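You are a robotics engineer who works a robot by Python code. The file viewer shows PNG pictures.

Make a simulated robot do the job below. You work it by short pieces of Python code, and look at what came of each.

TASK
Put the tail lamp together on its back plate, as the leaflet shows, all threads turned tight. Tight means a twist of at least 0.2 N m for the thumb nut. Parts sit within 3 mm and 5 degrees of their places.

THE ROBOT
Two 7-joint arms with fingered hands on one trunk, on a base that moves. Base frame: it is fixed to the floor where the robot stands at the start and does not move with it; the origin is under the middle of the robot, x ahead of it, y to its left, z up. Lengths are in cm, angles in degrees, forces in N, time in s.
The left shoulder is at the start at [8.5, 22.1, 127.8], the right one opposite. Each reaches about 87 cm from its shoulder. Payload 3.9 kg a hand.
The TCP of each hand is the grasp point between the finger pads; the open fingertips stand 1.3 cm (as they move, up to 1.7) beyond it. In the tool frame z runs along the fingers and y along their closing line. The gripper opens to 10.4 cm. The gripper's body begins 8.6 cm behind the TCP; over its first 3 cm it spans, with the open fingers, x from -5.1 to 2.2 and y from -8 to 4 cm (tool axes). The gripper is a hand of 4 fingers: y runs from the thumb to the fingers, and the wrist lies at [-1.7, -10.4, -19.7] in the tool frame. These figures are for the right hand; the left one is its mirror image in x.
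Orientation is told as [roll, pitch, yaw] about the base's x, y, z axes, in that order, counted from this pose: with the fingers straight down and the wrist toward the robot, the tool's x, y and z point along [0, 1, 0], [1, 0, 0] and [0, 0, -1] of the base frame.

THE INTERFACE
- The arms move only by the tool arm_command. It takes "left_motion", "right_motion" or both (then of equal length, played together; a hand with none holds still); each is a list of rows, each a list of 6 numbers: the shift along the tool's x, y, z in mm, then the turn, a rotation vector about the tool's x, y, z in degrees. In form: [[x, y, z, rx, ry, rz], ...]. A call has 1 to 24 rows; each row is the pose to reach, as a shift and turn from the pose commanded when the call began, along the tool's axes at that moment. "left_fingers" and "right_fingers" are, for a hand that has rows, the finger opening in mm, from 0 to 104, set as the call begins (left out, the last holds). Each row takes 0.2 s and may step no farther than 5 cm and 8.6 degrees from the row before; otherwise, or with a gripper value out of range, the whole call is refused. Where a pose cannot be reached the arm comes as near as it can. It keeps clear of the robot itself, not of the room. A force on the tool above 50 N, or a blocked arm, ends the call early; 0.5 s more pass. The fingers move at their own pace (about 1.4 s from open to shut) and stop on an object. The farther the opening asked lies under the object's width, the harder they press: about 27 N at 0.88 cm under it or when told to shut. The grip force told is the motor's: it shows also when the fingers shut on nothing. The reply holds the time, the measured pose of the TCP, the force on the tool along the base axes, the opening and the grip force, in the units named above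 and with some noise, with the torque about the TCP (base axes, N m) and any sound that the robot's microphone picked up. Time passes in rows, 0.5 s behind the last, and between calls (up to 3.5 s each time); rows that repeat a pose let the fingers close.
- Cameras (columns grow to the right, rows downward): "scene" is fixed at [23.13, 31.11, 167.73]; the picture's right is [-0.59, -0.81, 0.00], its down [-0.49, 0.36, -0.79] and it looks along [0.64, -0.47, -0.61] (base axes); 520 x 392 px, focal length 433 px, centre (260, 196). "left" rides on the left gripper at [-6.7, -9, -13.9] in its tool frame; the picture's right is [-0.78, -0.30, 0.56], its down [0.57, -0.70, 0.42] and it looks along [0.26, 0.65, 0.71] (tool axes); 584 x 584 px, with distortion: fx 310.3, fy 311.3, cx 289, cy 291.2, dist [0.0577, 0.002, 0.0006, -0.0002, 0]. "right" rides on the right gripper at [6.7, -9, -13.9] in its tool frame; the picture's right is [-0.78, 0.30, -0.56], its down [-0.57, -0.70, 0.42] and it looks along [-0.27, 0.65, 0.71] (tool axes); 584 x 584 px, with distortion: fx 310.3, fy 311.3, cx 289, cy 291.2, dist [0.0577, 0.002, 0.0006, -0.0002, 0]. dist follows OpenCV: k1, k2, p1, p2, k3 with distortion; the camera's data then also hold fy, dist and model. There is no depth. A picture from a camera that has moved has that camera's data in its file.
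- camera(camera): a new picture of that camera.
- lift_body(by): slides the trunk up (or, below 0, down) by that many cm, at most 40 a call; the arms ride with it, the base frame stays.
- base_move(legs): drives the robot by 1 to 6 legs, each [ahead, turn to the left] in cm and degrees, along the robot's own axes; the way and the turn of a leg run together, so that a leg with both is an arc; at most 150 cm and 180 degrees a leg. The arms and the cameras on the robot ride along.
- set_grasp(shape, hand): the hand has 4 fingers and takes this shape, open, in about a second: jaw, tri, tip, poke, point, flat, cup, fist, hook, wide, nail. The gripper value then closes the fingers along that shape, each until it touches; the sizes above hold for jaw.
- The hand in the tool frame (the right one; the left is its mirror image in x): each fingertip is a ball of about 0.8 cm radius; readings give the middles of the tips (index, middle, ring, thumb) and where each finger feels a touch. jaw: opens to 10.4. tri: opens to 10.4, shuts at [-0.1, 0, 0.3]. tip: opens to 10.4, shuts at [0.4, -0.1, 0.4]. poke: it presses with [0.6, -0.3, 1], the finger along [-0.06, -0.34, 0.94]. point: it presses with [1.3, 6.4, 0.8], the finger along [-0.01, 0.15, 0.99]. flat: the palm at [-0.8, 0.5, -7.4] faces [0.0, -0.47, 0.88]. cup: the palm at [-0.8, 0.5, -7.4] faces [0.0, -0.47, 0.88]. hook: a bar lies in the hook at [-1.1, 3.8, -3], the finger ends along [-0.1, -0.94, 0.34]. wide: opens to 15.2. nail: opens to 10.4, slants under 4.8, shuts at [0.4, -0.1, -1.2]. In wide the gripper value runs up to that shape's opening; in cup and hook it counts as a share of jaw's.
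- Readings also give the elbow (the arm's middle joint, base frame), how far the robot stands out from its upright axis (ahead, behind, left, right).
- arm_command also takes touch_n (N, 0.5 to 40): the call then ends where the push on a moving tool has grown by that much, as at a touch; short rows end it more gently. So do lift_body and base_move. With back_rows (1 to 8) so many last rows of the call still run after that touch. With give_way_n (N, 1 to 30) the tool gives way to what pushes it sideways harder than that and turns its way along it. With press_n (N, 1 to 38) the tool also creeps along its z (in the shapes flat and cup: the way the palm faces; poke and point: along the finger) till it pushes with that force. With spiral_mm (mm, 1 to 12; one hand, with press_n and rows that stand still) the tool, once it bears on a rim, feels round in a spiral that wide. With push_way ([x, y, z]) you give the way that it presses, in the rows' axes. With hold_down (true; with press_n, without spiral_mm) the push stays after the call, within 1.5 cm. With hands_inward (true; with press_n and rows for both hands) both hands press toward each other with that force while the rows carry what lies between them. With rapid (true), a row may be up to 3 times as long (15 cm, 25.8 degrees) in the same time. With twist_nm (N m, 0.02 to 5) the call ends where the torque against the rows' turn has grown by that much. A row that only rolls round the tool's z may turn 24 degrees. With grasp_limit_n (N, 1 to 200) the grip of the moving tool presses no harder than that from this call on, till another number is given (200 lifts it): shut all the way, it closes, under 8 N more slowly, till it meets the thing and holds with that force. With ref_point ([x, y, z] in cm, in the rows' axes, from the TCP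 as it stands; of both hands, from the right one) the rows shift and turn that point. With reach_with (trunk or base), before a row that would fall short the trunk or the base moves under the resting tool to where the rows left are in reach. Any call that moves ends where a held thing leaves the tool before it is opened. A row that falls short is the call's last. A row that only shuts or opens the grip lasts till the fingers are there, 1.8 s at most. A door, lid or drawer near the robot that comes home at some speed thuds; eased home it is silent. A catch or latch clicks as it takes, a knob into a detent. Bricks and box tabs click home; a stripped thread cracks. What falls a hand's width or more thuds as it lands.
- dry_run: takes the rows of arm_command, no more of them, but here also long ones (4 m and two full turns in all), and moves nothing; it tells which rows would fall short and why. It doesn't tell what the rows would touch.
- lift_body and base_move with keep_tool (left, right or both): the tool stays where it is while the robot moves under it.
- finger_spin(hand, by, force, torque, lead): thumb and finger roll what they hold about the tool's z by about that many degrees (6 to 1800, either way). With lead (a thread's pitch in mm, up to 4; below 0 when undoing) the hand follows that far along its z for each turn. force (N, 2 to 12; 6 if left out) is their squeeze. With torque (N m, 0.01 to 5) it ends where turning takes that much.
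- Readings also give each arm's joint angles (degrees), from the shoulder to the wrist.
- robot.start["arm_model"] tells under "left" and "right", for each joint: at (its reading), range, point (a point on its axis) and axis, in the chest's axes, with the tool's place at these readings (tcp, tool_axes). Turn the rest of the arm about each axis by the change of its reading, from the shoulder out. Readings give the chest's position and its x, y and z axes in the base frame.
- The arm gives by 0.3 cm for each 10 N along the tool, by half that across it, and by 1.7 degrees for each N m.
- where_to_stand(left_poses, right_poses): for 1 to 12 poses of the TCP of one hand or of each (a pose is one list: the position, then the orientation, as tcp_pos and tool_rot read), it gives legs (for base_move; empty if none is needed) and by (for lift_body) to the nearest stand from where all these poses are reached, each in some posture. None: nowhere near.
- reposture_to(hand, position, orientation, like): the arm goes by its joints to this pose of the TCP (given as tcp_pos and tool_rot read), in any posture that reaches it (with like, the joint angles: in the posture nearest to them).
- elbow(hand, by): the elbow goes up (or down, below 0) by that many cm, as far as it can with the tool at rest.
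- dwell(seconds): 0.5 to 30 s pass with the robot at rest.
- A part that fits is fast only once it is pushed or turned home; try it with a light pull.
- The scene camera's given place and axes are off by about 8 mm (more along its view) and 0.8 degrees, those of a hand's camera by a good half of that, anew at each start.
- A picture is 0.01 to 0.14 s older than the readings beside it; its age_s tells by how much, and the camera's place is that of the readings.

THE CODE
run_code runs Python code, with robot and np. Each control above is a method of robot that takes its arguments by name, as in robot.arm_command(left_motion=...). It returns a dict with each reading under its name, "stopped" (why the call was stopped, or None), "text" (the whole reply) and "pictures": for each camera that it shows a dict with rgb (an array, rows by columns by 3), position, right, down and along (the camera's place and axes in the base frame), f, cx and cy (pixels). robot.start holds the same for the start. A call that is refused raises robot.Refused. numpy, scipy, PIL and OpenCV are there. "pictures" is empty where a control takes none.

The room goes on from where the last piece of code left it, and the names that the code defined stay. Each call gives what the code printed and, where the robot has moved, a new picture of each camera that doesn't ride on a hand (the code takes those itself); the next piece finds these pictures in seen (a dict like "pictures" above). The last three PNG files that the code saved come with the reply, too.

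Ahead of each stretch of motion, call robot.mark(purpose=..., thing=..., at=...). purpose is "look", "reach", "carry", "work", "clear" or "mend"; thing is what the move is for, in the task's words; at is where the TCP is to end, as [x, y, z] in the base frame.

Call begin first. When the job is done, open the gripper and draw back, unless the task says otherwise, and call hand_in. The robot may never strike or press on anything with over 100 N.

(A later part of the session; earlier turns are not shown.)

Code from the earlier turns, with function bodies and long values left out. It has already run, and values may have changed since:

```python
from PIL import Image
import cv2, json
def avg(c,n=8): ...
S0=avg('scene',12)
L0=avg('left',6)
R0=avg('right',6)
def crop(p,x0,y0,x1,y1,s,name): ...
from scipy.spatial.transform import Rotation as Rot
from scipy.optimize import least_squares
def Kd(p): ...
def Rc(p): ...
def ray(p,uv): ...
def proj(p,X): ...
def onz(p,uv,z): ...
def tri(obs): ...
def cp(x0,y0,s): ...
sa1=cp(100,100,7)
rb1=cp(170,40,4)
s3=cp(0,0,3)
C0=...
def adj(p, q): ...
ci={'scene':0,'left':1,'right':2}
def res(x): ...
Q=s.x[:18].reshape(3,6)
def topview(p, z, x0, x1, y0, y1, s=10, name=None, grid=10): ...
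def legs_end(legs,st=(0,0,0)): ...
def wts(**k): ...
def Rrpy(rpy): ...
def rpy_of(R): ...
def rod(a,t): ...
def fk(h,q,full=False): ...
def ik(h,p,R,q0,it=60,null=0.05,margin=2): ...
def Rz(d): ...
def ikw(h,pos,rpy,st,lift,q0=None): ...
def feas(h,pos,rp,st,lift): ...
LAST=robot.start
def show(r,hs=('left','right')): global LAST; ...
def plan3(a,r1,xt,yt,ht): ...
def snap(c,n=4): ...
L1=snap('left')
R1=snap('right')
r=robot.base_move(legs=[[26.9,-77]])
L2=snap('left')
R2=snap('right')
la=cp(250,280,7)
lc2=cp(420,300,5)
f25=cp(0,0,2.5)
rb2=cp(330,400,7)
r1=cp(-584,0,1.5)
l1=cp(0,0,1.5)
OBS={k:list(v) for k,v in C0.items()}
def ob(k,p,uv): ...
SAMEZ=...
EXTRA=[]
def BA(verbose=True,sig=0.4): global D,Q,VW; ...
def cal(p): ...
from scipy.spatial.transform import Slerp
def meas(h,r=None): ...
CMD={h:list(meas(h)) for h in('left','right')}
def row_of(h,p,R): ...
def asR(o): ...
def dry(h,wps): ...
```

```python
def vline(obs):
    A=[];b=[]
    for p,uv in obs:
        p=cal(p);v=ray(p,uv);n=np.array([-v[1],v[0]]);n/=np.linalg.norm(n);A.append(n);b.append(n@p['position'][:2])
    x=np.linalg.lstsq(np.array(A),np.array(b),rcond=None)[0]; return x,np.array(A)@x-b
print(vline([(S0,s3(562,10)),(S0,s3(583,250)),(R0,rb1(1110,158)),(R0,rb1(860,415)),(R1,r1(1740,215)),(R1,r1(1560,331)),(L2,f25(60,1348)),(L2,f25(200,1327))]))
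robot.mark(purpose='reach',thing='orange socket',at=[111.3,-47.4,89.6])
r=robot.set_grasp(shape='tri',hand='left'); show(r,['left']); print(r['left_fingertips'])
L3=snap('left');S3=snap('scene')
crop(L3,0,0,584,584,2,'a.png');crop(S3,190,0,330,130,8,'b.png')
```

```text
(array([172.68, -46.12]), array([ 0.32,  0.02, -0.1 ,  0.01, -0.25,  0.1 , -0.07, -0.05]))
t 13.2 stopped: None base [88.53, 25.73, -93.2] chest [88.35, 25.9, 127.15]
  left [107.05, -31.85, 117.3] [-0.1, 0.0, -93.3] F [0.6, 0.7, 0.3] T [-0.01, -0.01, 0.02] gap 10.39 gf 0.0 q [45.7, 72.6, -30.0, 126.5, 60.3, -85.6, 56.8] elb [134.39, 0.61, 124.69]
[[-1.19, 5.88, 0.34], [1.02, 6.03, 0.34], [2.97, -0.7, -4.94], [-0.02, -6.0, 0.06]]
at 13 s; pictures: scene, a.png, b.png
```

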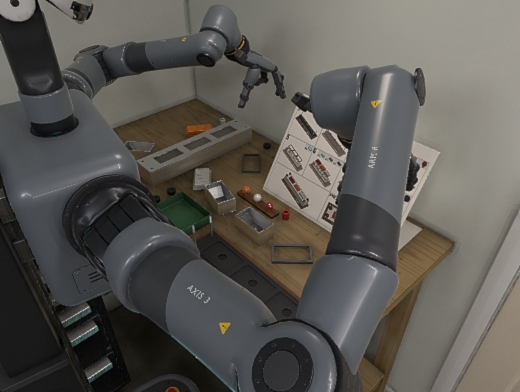

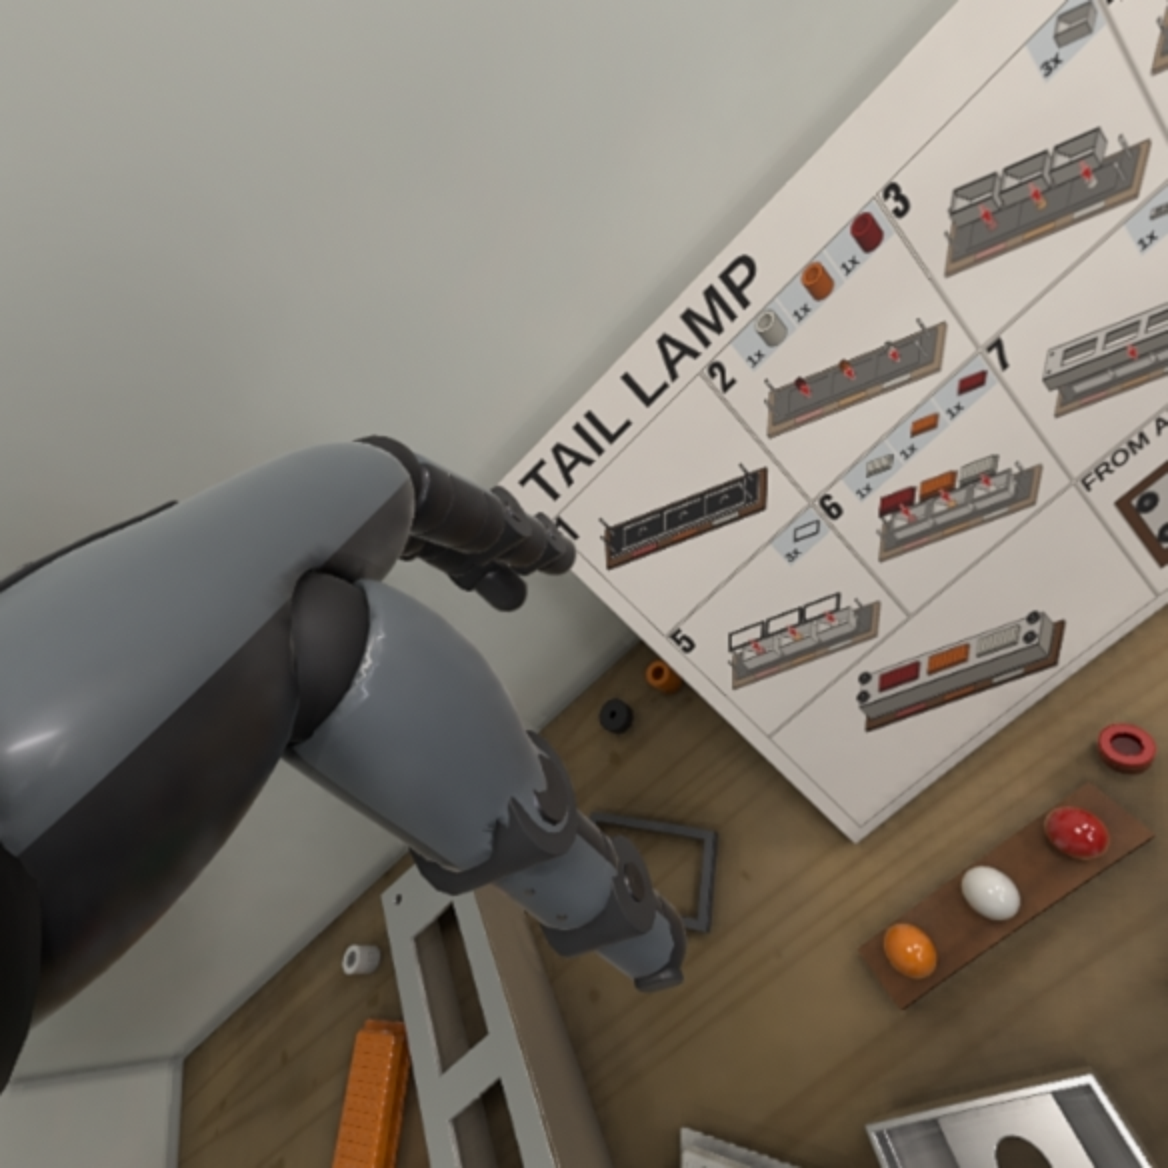

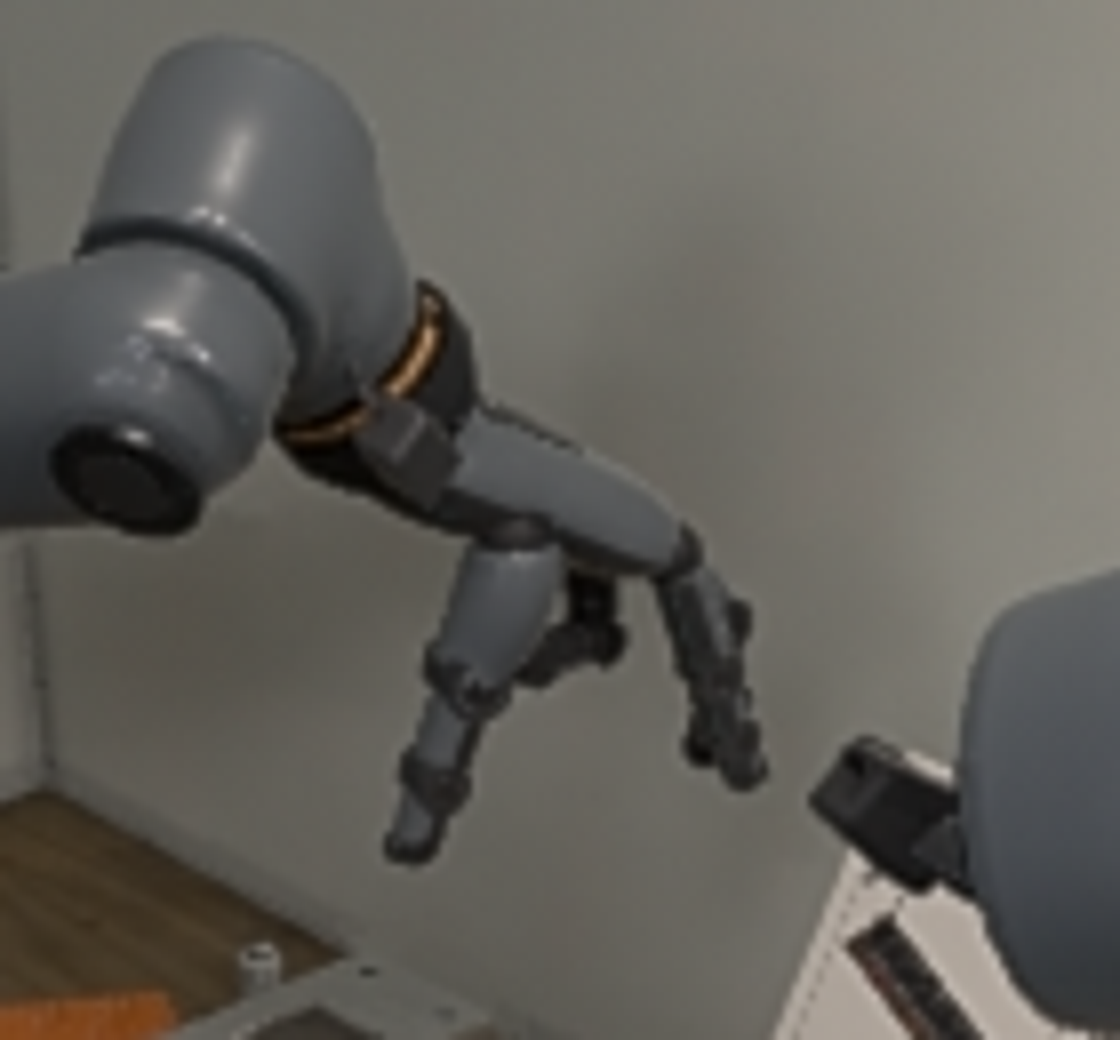

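```python
def ang(Ra,Rb): return np.degrees(np.linalg.norm(Rot.from_matrix(Ra.T@Rb).as_rotvec()))
def TR(yaw,roll=0,pitch=0):
    # roll>0: hand's body leans to tool -x ; pitch>0: body leans to tool -y (fingers point outward)
    return Rrpy([0,0,yaw])@Rot.from_euler('y',roll,degrees=True).as_matrix()@Rot.from_euler('x',-pitch,degrees=True).as_matrix()
def mkpath(p0,R0_,wps,v=4.5,w=8.0,blend=6.,vend=1.2,acc=1.6,vstart=1.6):
    Ps=[np.array(p0,float)];Rs=[R0_]
    for p,o in wps: Ps.append(np.array(p,float)); Rs.append(Rs[-1] if o is None else asR(o))
    seg=[max(np.linalg.norm(Ps[i+1]-Ps[i]),ang(Rs[i],Rs[i+1])*v/w,1e-4) for i in range(len(Ps)-1)]
    S=np.r_[0,np.cumsum(seg)]; ds=min(0.05,S[-1]/50); n=int(S[-1]/ds)+1; ss=np.linspace(0,S[-1],n)
    Pd=np.array([np.interp(ss,S,[p[k] for p in Ps]) for k in range(3)]).T
    qd=Slerp(S,Rot.from_matrix(np.array(Rs)))(np.clip(ss,0,S[-1])).as_quat()
    for i in range(1,n):
        if qd[i]@qd[i-1]<0: qd[i]*=-1
    Z=np.c_[Pd,qd]; Z2=Z.copy()
    for j in range(1,len(S)-1):
        b=min(blend,seg[j-1]*.5,seg[j]*.5); i0=np.searchsorted(ss,S[j]-b); i1=min(np.searchsorted(ss,S[j]+b),n-1); ij=np.searchsorted(ss,S[j])
        if i1-i0<3: continue
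        t=np.linspace(0,1,i1-i0+1)[:,None]; Z2[i0:i1+1]=(1-t)**2*Z[i0]+2*t*(1-t)*Z[ij]+t**2*Z[i1]
    Pd=Z2[:,:3]; Rd=Rot.from_quat(Z2[:,3:])
    d=np.maximum(np.linalg.norm(np.diff(Pd,axis=0),axis=1),np.degrees((Rd[:-1].inv()*Rd[1:]).magnitude())*v/w); s=np.r_[0,np.cumsum(d)]
    L=s[-1]
    for N in range(1,200):
        k=np.arange(N); st=np.minimum(np.minimum(min(vstart,v)+acc*k,min(vend,v)+acc*.7*(N-1-k)),v)
        if st.sum()>=L-1e-9: break
    sk=np.cumsum(st)/st.sum()*L
    Pk=np.array([np.interp(sk,s,Pd[:,k]) for k in range(3)]).T; qk=np.array([np.interp(sk,s,Z2[:,3+k]) for k in range(4)]).T
    out=list(zip(Pk,Rot.from_quat(qk).as_matrix())); out[-1]=(Ps[-1],Rs[-1]); return out
def fuse(h,r,exact,wgt=.5):
    p,R=meas(h,r)
    if exact is None:
        CMD[h]=[p,R]
    else:
        pe,Re=exact; e=p-pe; dr=Rot.from_matrix(R@Re.T).as_rotvec()
        if np.linalg.norm(e)>.6 or np.degrees(np.linalg.norm(dr))>1.5: wgt=1.; print('  !! off by',e,np.degrees(dr))
        CMD[h]=[pe+wgt*e,Rot.from_rotvec(dr*wgt*.6 if wgt<1 else dr).as_matrix()@Re]
        return e,np.degrees(dr)
def run(paths,fingers=None,check=True,quiet=False,**kw):
    # paths: {hand:[(p,R),...]}
    n=max(len(v) for v in paths.values()); a={}
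    assert n<=24,n
    for h,pt in paths.items():
        pt=list(pt)+[pt[-1]]*(n-len(pt)); a[h+'_motion']=[row_of(h,p,R) for p,R in pt]
    if check:
        t=robot.dry_run(**a)['text']
        if 'fall short' in t: print(t); raise RuntimeError('short')
    for h,f in (fingers or {}).items(): a[h+'_fingers']=f
    r=robot.arm_command(**a,**kw); show(r,list(paths))
    for h,pt in paths.items():
        if r['stopped'] or 'press_n' in kw or 'give_way_n' in kw:
            p,R=meas(h,r); Rc_=pt[-1][1]
            CMD[h]=[p,R if ('give_way_n' in kw or ang(R,Rc_)>1.5) else Rc_]
        else:
            e=fuse(h,r,pt[-1]); print('  err',*e)
    return r
def move(h,wps,f=None,check=True,pk={},**kw):
    pt=mkpath(*CMD[h],wps,**pk); print('rows',len(pt))
    return run({h:pt},None if f is None else {h:f},check,**kw)
def lift(by,**kw):
    z0=LAST['chest position'][2]; r=robot.lift_body(by=by,**kw); show(r)
    for h in CMD:
        keep=kw.get('keep_tool') in(h,'both')
        fuse(h,r,(CMD[h][0]+[0,0,0 if keep else r['chest position'][2]-z0],CMD[h][1]))
    return r
for h in CMD: CMD[h]=list(meas(h))
ST=(88.4,25.9,-93.2)
RO=TR(-153.5,15); print(RO@[1.7,-10.4,-19.7],RO@[-6.7,-9,-13.9], TR(-60,0,10)@[1.7,-10.4,-19.7])
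for l in(-5,-8,-11,-14):
    print(l,ikw('left',[111.3,-47.4,89.6],rpy_of(RO),ST,l),ikw('left',[146.2,-42.6,89.6],rpy_of(TR(-62,0,8)),ST,l))
    print('    ',ikw('left',[77.3,-7.4,92],rpy_of(TR(-125,15)),ST,l,[50,10,-90,110,15,-77,75]),ikw('left',[66.4,-8.6,92],rpy_of(TR(-125,0,8)),ST,l,[50,10,-90,110,15,-77,75]))
```

```text
[ 7.76  7.73 19.47] [ 3.56 13.03 11.69] [-5.36 12.68 17.59]
-5 (array([ 48.89,  50.1 , -44.81,  71.53,  82.21, -51.27, -47.04]), np.float64(2.433838243609697e-14)) (array([ 27.97,  66.25, -34.01,  66.4 ,  42.35, -40.92,  46.85]), np.float64(3.143354896331213e-14))
     (array([ 65.41,  24.21, -94.47, 131.03,  19.93, -98.94,  83.87]), np.float64(2.2682741656986627e-14)) (array([ 52.34,  12.74, -86.3 , 115.5 ,   6.48, -85.76,  79.21]), np.float64(3.237148049279727e-14))
-8 (array([ 50.  ,  52.02, -43.53,  74.23,  82.29, -53.94, -44.92]), np.float64(2.74716501891116e-14)) (array([ 28.25,  69.1 , -32.59,  69.73,  44.55, -43.99,  46.18]), np.float64(2.5359632114821824e-14))
     (array([ 77.23,  26.01, -94.82, 134.86,  30.18, -96.99,  90.65]), np.float64(1.407913917330469e-14)) (array([ 59.39,  13.87, -85.51, 118.87,  12.75, -87.97,  82.59]), np.float64(4.486048163008677e-14))
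-11 (array([ 51.45,  53.67, -42.33,  76.27,  82.72, -56.64, -43.18]), np.float64(2.8369672327648132e-14)) (array([ 28.96,  71.7 , -31.32,  72.34,  46.87, -46.92,  45.29]), np.float64(2.0766644462936532e-14))
     (array([ 87.83,  28.12, -94.07, 137.85,  39.57, -93.83,  95.34]), np.float64(1.308830743897637e-14)) (array([ 67.2 ,  15.42, -84.53, 121.87,  19.8 , -89.05,  86.5 ]), np.float64(2.3938471902495682e-14))
-14 (array([ 53.23,  55.1 , -41.28,  77.71,  83.44, -59.33, -41.74]), np.float64(3.438000389717233e-14)) (array([ 30.13,  74.07, -30.25,  74.31,  49.25, -49.75,  44.25]), np.float64(1.9899020173200018e-14))
     (array([ 96.39,  30.54, -92.18, 139.99,  47.84, -90.68,  97.56]), np.float64(6.279474951471244e-14)) (array([ 75.16,  17.34, -83.21, 124.38,  27.2 , -89.02,  90.23]), np.float64(1.4705248969850334e-14))
at 13 s; pictures: none, as the robot has not moved
```

```python
def dry1(h,wps): print(dry(h,wps).split('\n')[0])
dry1('left',[([118,-42,102],RO),([111.3,-47.4,93.5],RO),([111.3,-47.4,89.4],RO),([118,-42,102],RO),([95,-22,105],TR(-140,15)),([77.3,-7.4,96],TR(-120,15)),([77.3,-7.4,91.5],TR(-120,15))])
RW=TR(-62,0,8)
dry1('left',[([144,-40,100],RW),([146.2,-42.6,89.4],RW),([144,-40,100],RW),([100,-22,106],TR(-100,0,8)),([66.4,-8.6,102],TR(-120,0,8)),([66.4,-8.6,91.5],TR(-120,0,8))])
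for l in(0,):
    print(l,ikw('left',[111.3,-47.4,89.6],rpy_of(RO),ST,l),ikw('left',[146.2,-42.6,89.6],rpy_of(TR(-62,0,8)),ST,l))
```

```text
every row is in reach
every row is in reach
0 (array([ 47.61,  46.03, -46.58,  65.29,  82.82, -47.19, -51.78]), np.float64(3.325862830411056e-14)) (array([ 28.53,  60.88, -36.65,  58.98,  39.26, -35.35,  47.39]), np.float64(2.156179866055916e-14))
at 13 s; pictures: scene
```

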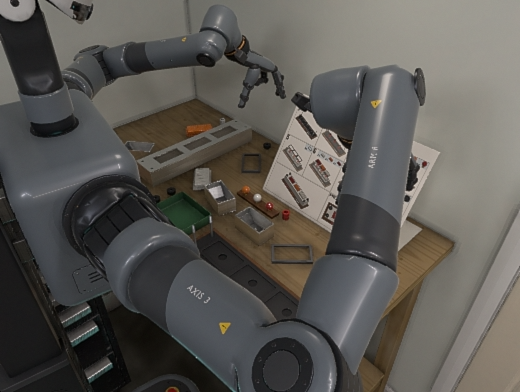

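```python
robot.mark(purpose='reach',thing='orange socket',at=[111.3,-47.4,89.6])
r=move('left',[([116,-36,111],TR(-125,8)),([115.5,-45.5,97],RO)],f=34)
print(r['left_fingertips'])
L4=snap('left');S4=snap('scene')
crop(L4,0,0,584,584,2.5,'a.png')
```

```text
rows 11
t 15.8 stopped: None base [88.53, 25.73, -93.2] chest [88.36, 25.9, 127.15]
  left [115.62, -45.39, 97.05] [14.8, 0.2, -153.3] F [0.1, -0.8, 0.2] T [-0.01, 0.02, 0.01] gap 3.43 gf 0.1 q [43.1, 55.5, -36.5, 77.8, 82.7, -56.2, -48.5] elb [129.45, -2.62, 117.57]
  + left joints allow a turn about the tool's z of [50.0, -190.0]
  err [0.12 0.11 0.05] [ 0.27 -0.09  0.2 ]
[[-0.92, 2.55, 0.41], [1.16, 2.47, 0.49], [2.99, -0.71, -5.42], [0.0, -2.6, 0.33]]
at 16 s; pictures: scene, a.png
```

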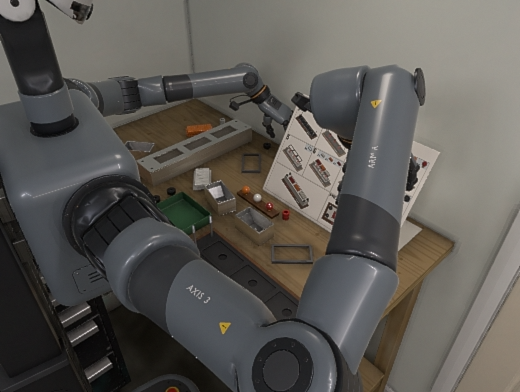

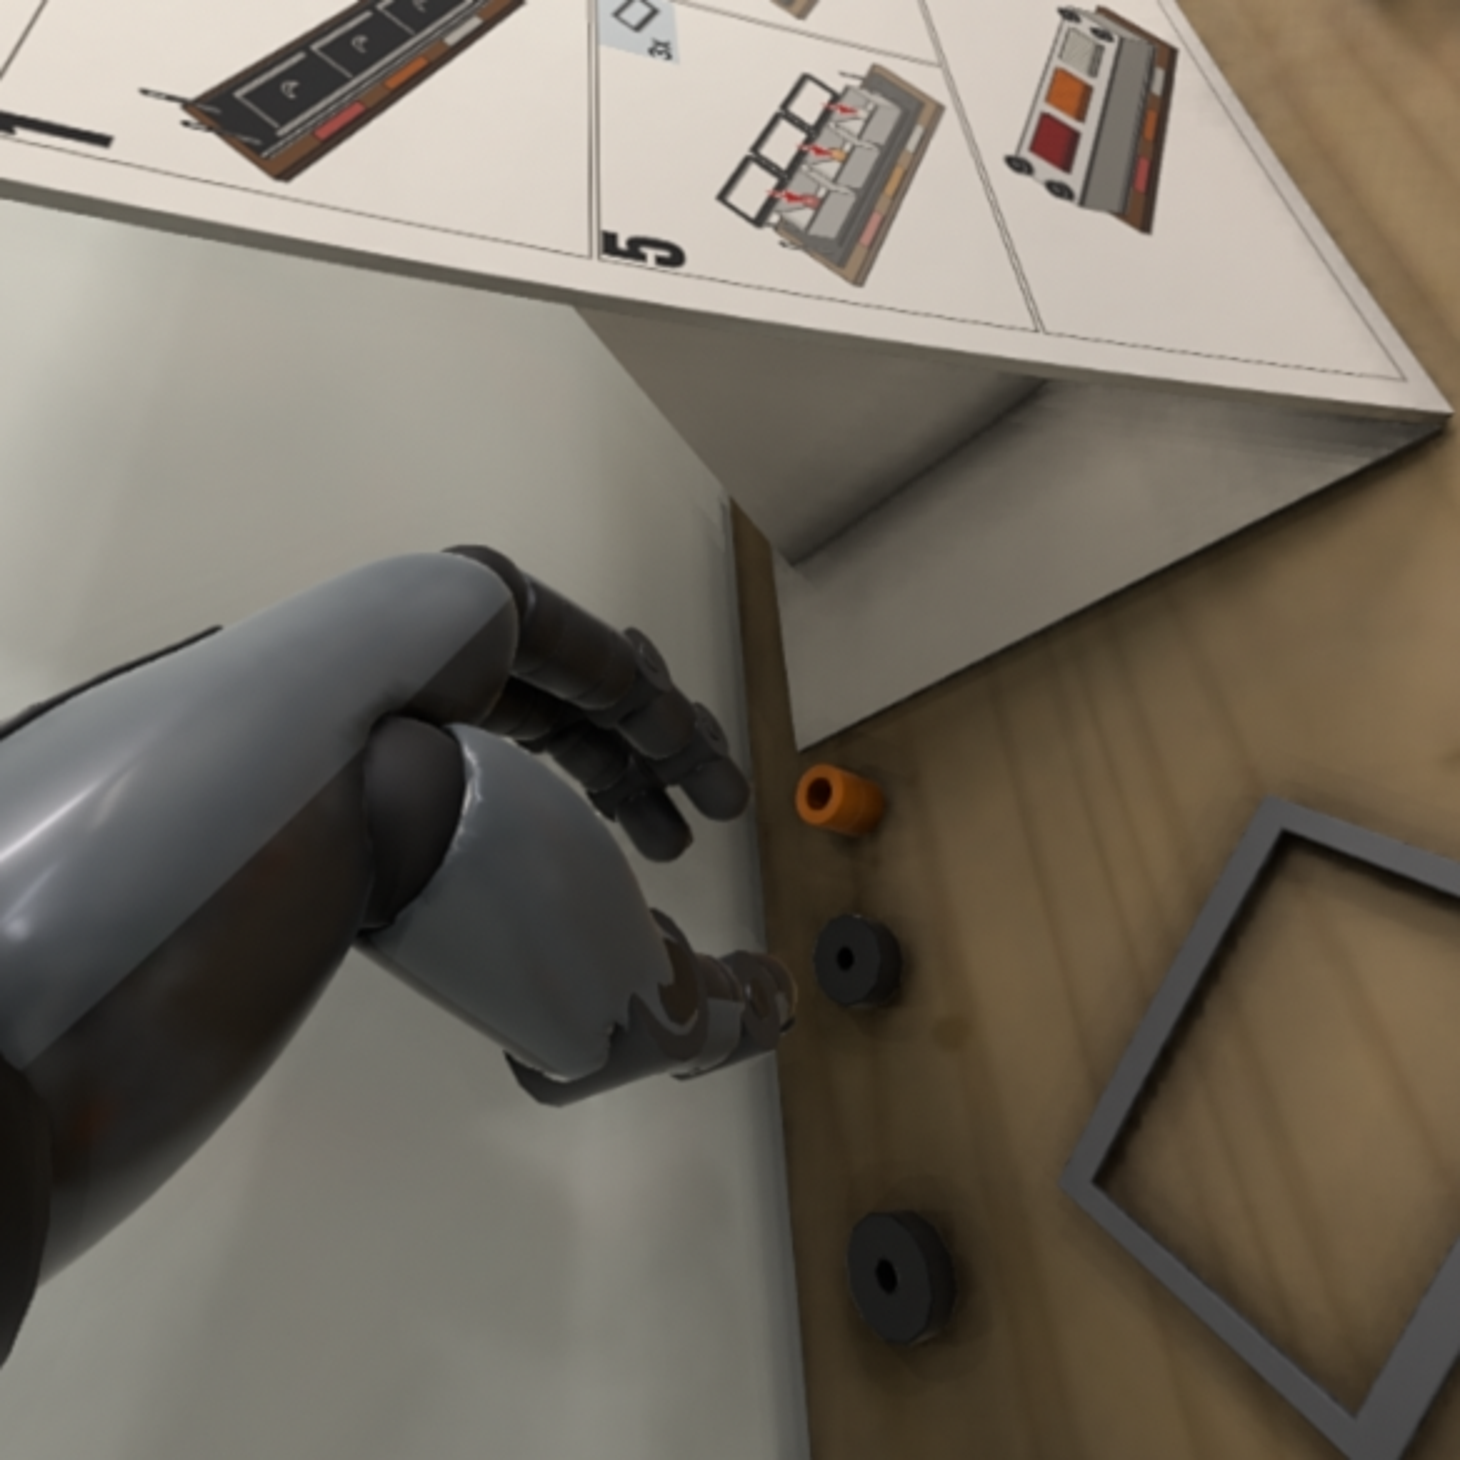

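```python
def over(p,pts=(),lines=(),box=None,s=6,name='a.png',circles=(),gain=1.,c=None):
    c=c or cal(p)
    if box is None:
        u=proj(c,np.array(list(pts)+[q for l in lines for q in l])); box=[int(max(0,u[:,0].min()-25)),int(max(0,u[:,1].min()-25)),int(min(p['rgb'].shape[1],u[:,0].max()+25)),int(min(p['rgb'].shape[0],u[:,1].max()+25))]
    x0,y0,x1,y1=box
    a=p['rgb'] if gain==1 else (255*(p['rgb']/255.)**(1/gain)).astype(np.uint8)
    im=np.array(Image.fromarray(a).crop(box).resize((int((x1-x0)*s),int((y1-y0)*s)),Image.BICUBIC))
    T=lambda X:(proj(c,np.array(X,float).reshape(-1,3))+.5-[x0,y0])*s
    for q in pts:
        u=T(q)[0]
        if np.abs(u).max()<1e4: cv2.drawMarker(im,(int(u[0]),int(u[1])),(0,255,255),cv2.MARKER_CROSS,9,1)
    for l in lines:
        l=np.array(l,float); l=np.vstack([np.linspace(l[i],l[i+1],6 if len(l)<12 else 2) for i in range(len(l)-1)])
        u=T(l)
        if np.abs(u).max()<1e5: cv2.polylines(im,[np.int32(u*16)],False,(0,255,0),1,cv2.LINE_AA,4)
    if name: Image.fromarray(im).save(name)
    return im,box
def circ(c,r,R=np.eye(3),n=40):
    t=np.linspace(0,2*np.pi,n); return np.array(c)+np.c_[r*np.cos(t),r*np.sin(t),0*t]@R.T
im,b=over(L4,[D['sockO'],D['nut4']],[circ(D['sockO'],.95),circ(D['sockO']-[0,0,2.74],.95),circ(D['nut4'],1.2)],box=[260,290,400,430],s=10,gain=1.5)
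over(L4,box=[320,440,480,584],s=8,gain=1.5,name='b.png');
```

```text
at 16 s; pictures: a.png, b.png
```

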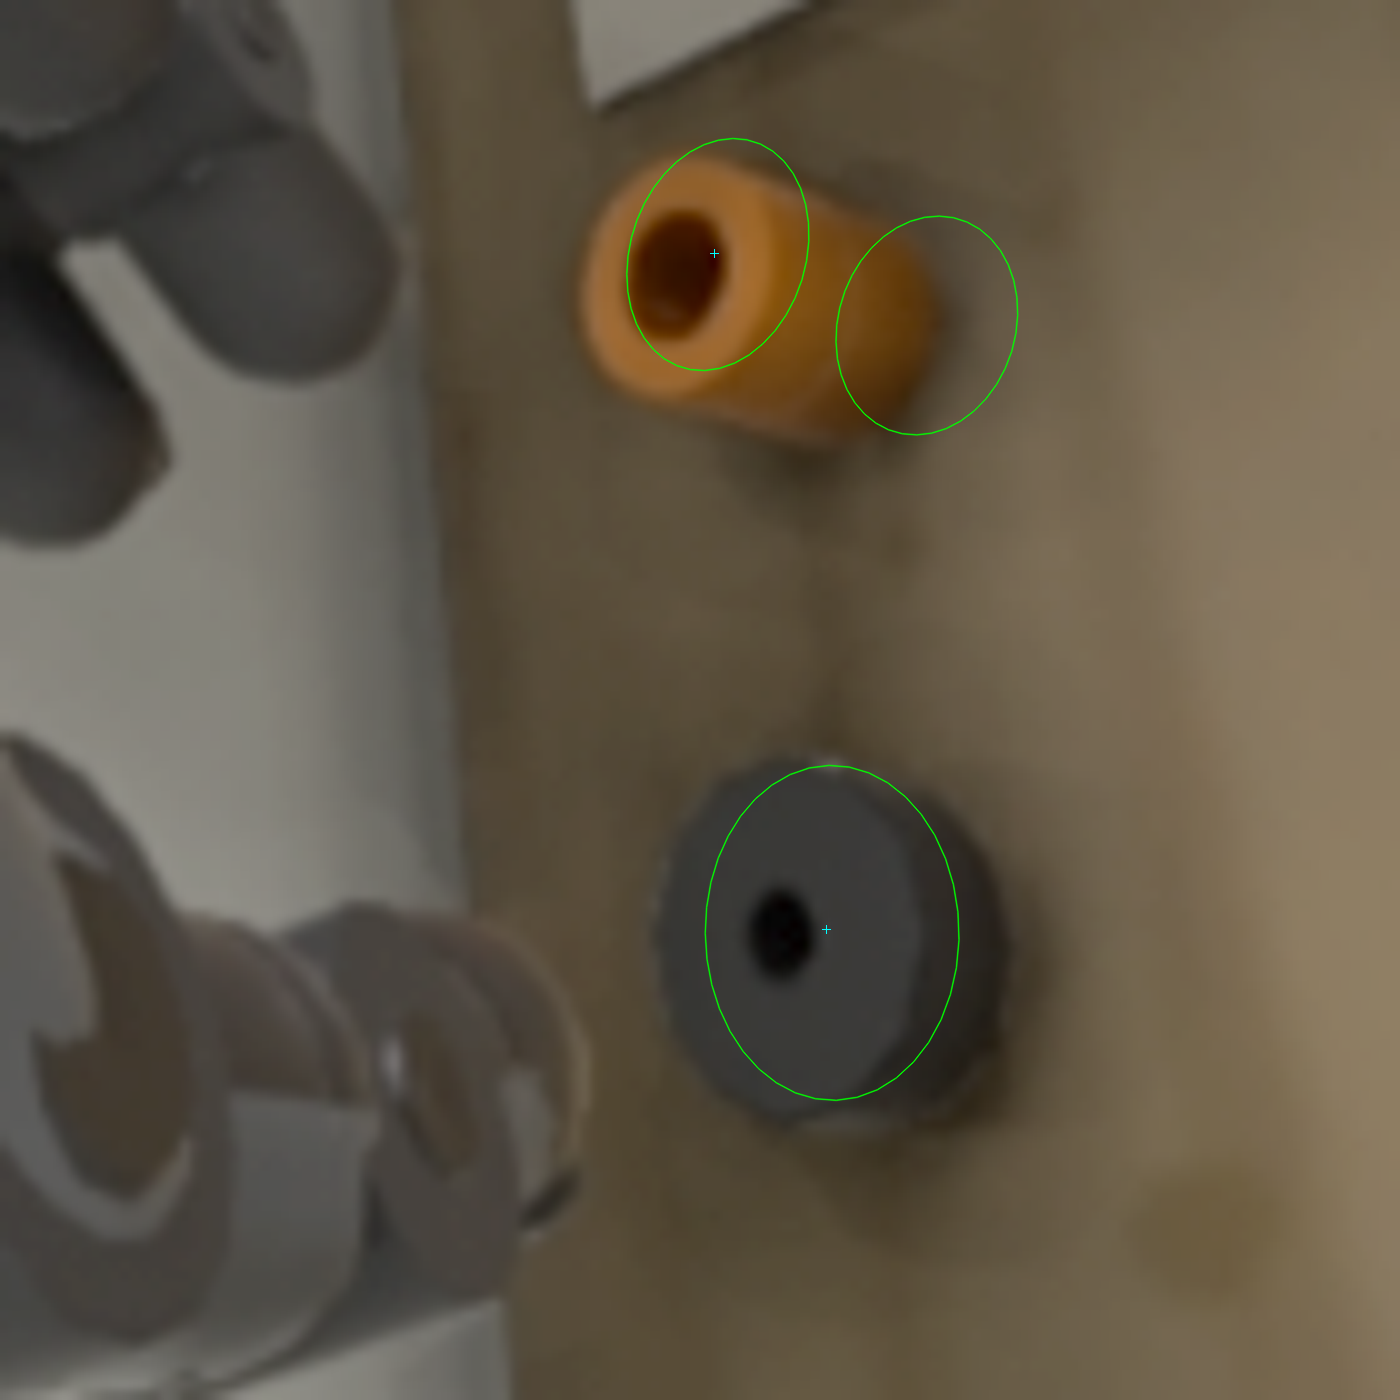

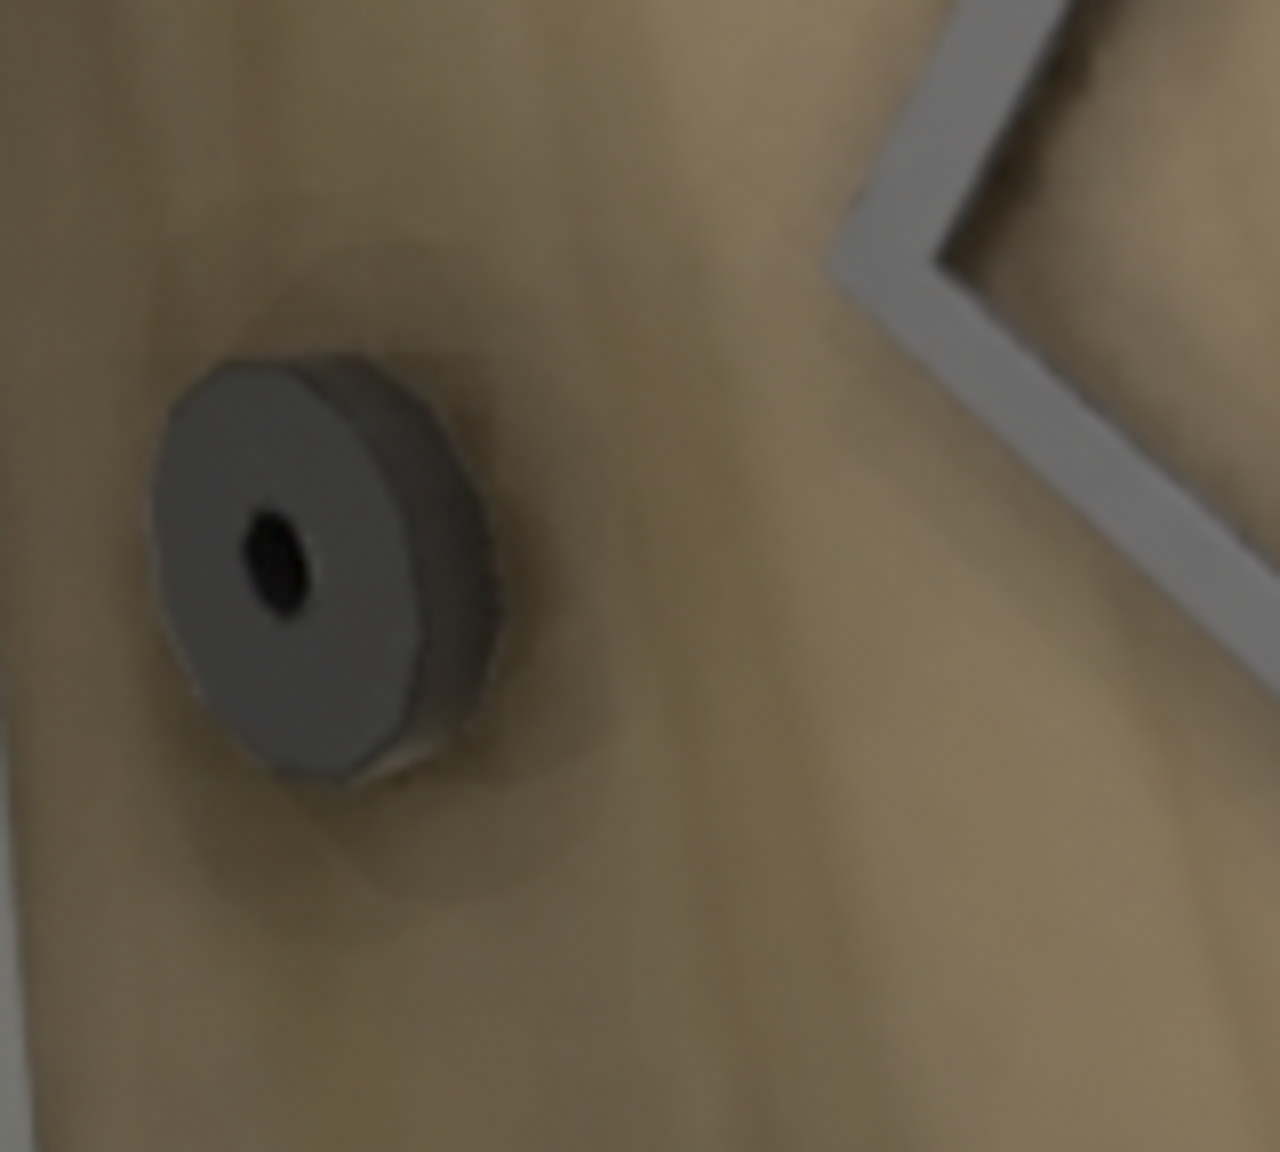

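```python
a_=cp(260,290,10); b_=cp(320,440,8)
for k,p,uv in [('sockO',L4,a_(678,275)),('nut4',L4,a_(780,934)),('nut3',L4,b_(277,563)),('nut3',S0,sa1(1170,313)),('leafBL',L4,f25(1452,413)),('gC1',L4,f25(1284,830)),('gC1',L2,la(715,975)),('gC2',L4,b_(935,262)),('flapL',L4,a_(594,106)),('flapL',R1,rb2(775,780)),
  ('knot1',L4,a_(1215,1230)),('knot1',L2,la(405,695)),('knot1',R1,rb2(583,345)),('gC2',S0,sa1(1110,390)),('gC1',S0,sa1(1107,493))]: ob(k,p,uv)
SAMEZ[-1]=('nut1','nut2','nut3','nut4')
BA()
```

```text
cost 57.0 Q
 [[ 0.72 -0.33  1.03 -1.1   0.37  0.05]
 [ 0.31 -0.26 -0.42  0.02 -0.24 -0.53]
 [-0.22 -0.63  0.02  0.45 -0.76  0.01]] 
sd [0.15 0.12 0.16 0.1  0.12 0.1  0.14 0.12 0.16 0.09 0.1  0.1 ]
studA [95.36 -2.86 96.88] +- [0.13 0.08 0.21] [0.3, 0.0, 0.2]
studB [95.95 -7.99 96.88] +- [0.13 0.08 0.21] [0.1, 0.1, 0.2]
studC [58.51 -7.03 96.87] +- [0.08 0.07 0.21] [0.3, 1.0, 0.2]
studD [ 59.14 -12.16  96.89] +- [0.07 0.07 0.21] [0.2, 0.4, 0.1]
h1 [88.19 -6.29 90.02] +- [0.11 0.08 0.22] [0.2, 0.1, 0.0]
h2 [77.29 -7.51 90.02] +- [0.09 0.07 0.22] [0.2, 0.0, 0.1]
h3 [66.33 -8.72 90.02] +- [0.08 0.07 0.22] [0.3, 0.3, 0.1]
bo [106.39 -25.77  90.47] +- [0.08 0.08 0.21] [0.4, 0.1, 0.3, 0.1, 0.6]
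bw [101.43 -26.33  90.47] +- [0.07 0.08 0.21] [0.1, 0.2, 0.1, 0.1, 0.3]
br [ 96.52 -26.91  90.47] +- [0.08 0.07 0.21] [0.2, 0.2, 0.2, 0.1]
tNR [52.57 -2.84 87.65] +- [0.09 0.08 0.23] [0.2, 0.1]
tNL [165.93   9.66  87.66] +- [0.21 0.16 0.23] [0.1, 0.5, 1.0, 0.3, 0.1]
tFL [172.38 -46.18  87.65] +- [0.32 0.21 0.23] [0.5, 0.2, 0.1]
bNR [55.28 -3.8  89.06] +- [0.09 0.08 0.23] [0.2, 0.1]
bFR [ 56.61 -15.26  89.06] +- [0.08 0.07 0.23] [0.4, 0.6, 0.3]
bNL [97.9   0.88 89.06] +- [0.17 0.1  0.23] [0.5, 0.4]
sockR [ 92.   -29.08  90.34] +- [0.08 0.08 0.21] [0.1, 0.2, 0.0]
hH1 [133.63  -6.3   93.3 ] +- [0.14 0.12 0.22] [0.1, 0.2, 0.4, 0.2]
hH2 [128.47  -6.88  93.3 ] +- [0.13 0.12 0.22] [0.2, 0.4, 0.2, 0.3]
hH3 [137.68 -43.28  93.29] +- [0.18 0.15 0.23] [0.2, 1.8, 0.2]
hH4 [132.6  -44.07  93.3 ] +- [0.27 0.18 0.23] [0.6, 0.4]
nut1 [119.65  -3.28  89.46] +- [0.11 0.1  0.22] [0.4, 0.1, 0.3, 0.5]
nut2 [120.4   -8.7   89.48] +- [0.11 0.1  0.22] [0.2, 0.2, 0.4, 0.2]
leafTL [107.67 -46.42 114.41] +- [0.36 0.23 0.26] [0.2, 0.2]
leafBL [105.93 -31.45  88.5 ] +- [0.08 0.08 0.21] [0.6, 0.4, 0.5, 0.2, 0.1]
leafBR [ 64.26 -36.89  88.81] +- [0.1  0.12 0.26] [0.3, 0.1, 0.2]
sockO [111.22 -47.65  90.33] +- [0.1  0.12 0.22] [0.1, 0.4, 0.2]
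nut4 [116.3  -47.57  89.47] +- [0.1  0.13 0.22] [0.1, 0.1, 0.1]
sockW [146.28 -42.85  90.34] +- [0.2  0.16 0.22] [0.2, 0.7]
tFR [ 58.74 -58.86  87.66] +- [0.12 0.19 0.23] [0.3, 0.3]
leafTR [ 66.11 -51.63 114.63] +- [0.11 0.27 0.26] [0.2, 0.4]
nut3 [124.02 -46.75  89.47] +- [0.12 0.14 0.22] [0.0, 0.2]
gC1 [114.25 -36.03  88.77] +- [0.09 0.1  0.23] [0.0, 0.2, 0.4]
gC2 [121.46 -41.55  88.37] +- [0.11 0.15 0.3 ] [0.1, 0.6]
flapL [108.42 -50.47  88.16] +- [0.11 0.18 0.26] [0.1, 0.2]
knot1 [118.33 -45.04  87.92] +- [0.1  0.15 0.25] [0.1, 0.3, 0.8]
at 16 s; pictures: none, as the robot has not moved
```

```python
MOUNT={}
def camtool(p,h,r):
    # nominal camera pose in the tool frame, from a picture and its readings
    pt,Rt=meas(h,r); return Rt.T@(p['position']-pt),Rc(p)@Rt
print(camtool(L4,'left',LAST),camtool(L0,'left',robot.start),camtool(R0,'right',robot.start),sep='\n')
def ball(c,X,rad):
    v=X-c['position']; v/=np.linalg.norm(v); a=np.cross(v,[0,0,1]);a/=np.linalg.norm(a); return circ(X,rad,np.array([a,np.cross(v,a),v]).T)
pt,Rt=meas('left'); cc=adj(L4,Q[1])
tips=[pt+Rt@np.array(t) for t in LAST['left_fingertips']]
over(L4,tips,[ball(cc,t,.8) for t in tips],box=[220,260,360,440],s=8,gain=1.8,c=cc);
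```

```text
(array([ -6.69,  -8.93, -13.87]), array([[-0.77, -0.3 ,  0.56],
       [ 0.57, -0.7 ,  0.42],
       [ 0.27,  0.65,  0.71]]))
(array([ -6.53,  -9.12, -14.08]), array([[-0.78, -0.3 ,  0.56],
       [ 0.57, -0.7 ,  0.43],
       [ 0.26,  0.65,  0.71]]))
(array([  6.68,  -9.2 , -13.97]), array([[-0.78,  0.3 , -0.56],
       [-0.57, -0.7 ,  0.43],
       [-0.26,  0.65,  0.71]]))
at 16 s; pictures: a.png
```

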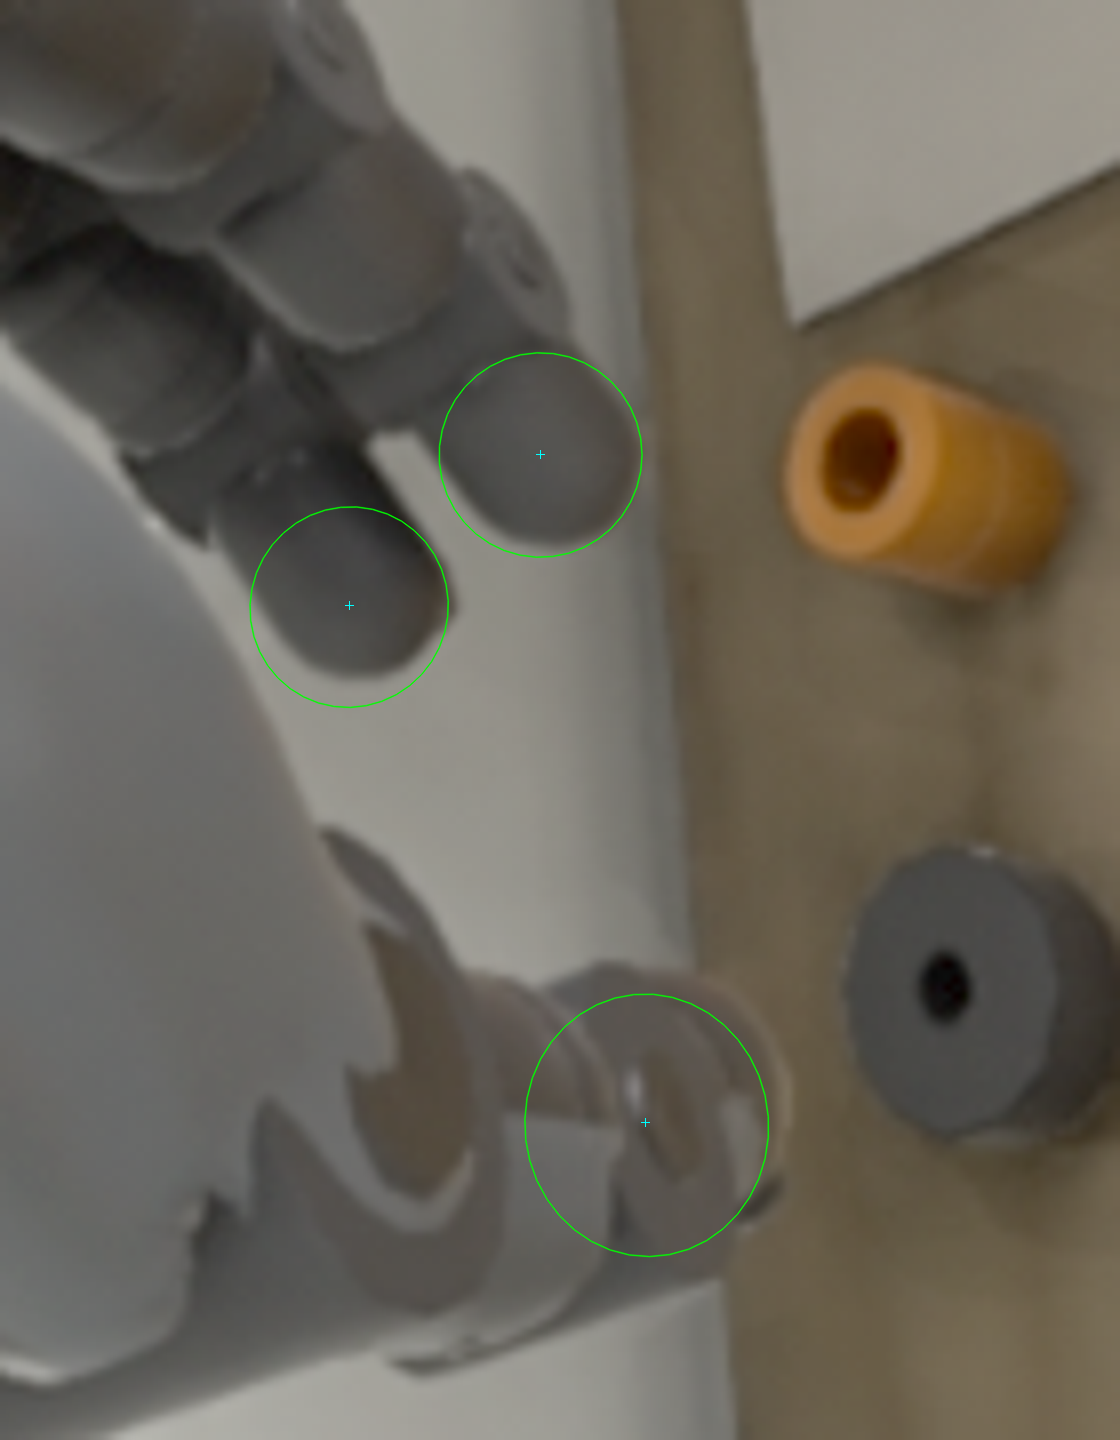

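```python
RO=TR(-153.5,12)
G=np.array([111.22,-47.65,89.88]); pg=G-RO@[0.1,0.12,0.43]; print(pg)
r=move('left',[(pg+[0.2,0.3,3.2],RO),(pg,RO)],touch_n=4,pk=dict(v=1.5,blend=2))
print(r['left_fingertips'])
L5=snap('left')
pt,Rt=meas('left'); cc=cal(L5)
over(L5,[D['sockO'],D['nut4']],[circ(D['sockO'],1.),circ(D['sockO']-[0,0,2.2],1.)],box=[200,240,400,440],s=7,gain=1.6);
```

```text
[111.24 -47.43  90.28]
rows 7
t 19.7 stopped: None base [88.53, 25.73, -93.2] chest [88.35, 25.89, 127.15]
  left [111.23, -47.24, 90.02] [12.0, -0.2, -153.3] F [-0.1, -0.9, -0.3] T [0.0, -0.02, 0.02] gap 3.43 gf 0.0 q [46.7, 43.2, -40.3, 62.7, 81.3, -52.8, -53.3] elb [124.13, -5.63, 115.17]
  + left joints allow a turn about the tool's z of [20.0, -160.0]
  err [-0.01  0.19 -0.26] [-0.09  0.18  0.2 ]
[[-0.92, 2.55, 0.41], [1.16, 2.47, 0.49], [2.99, -0.71, -5.42], [0.0, -2.6, 0.33]]
at 20 s; pictures: scene, a.png
```

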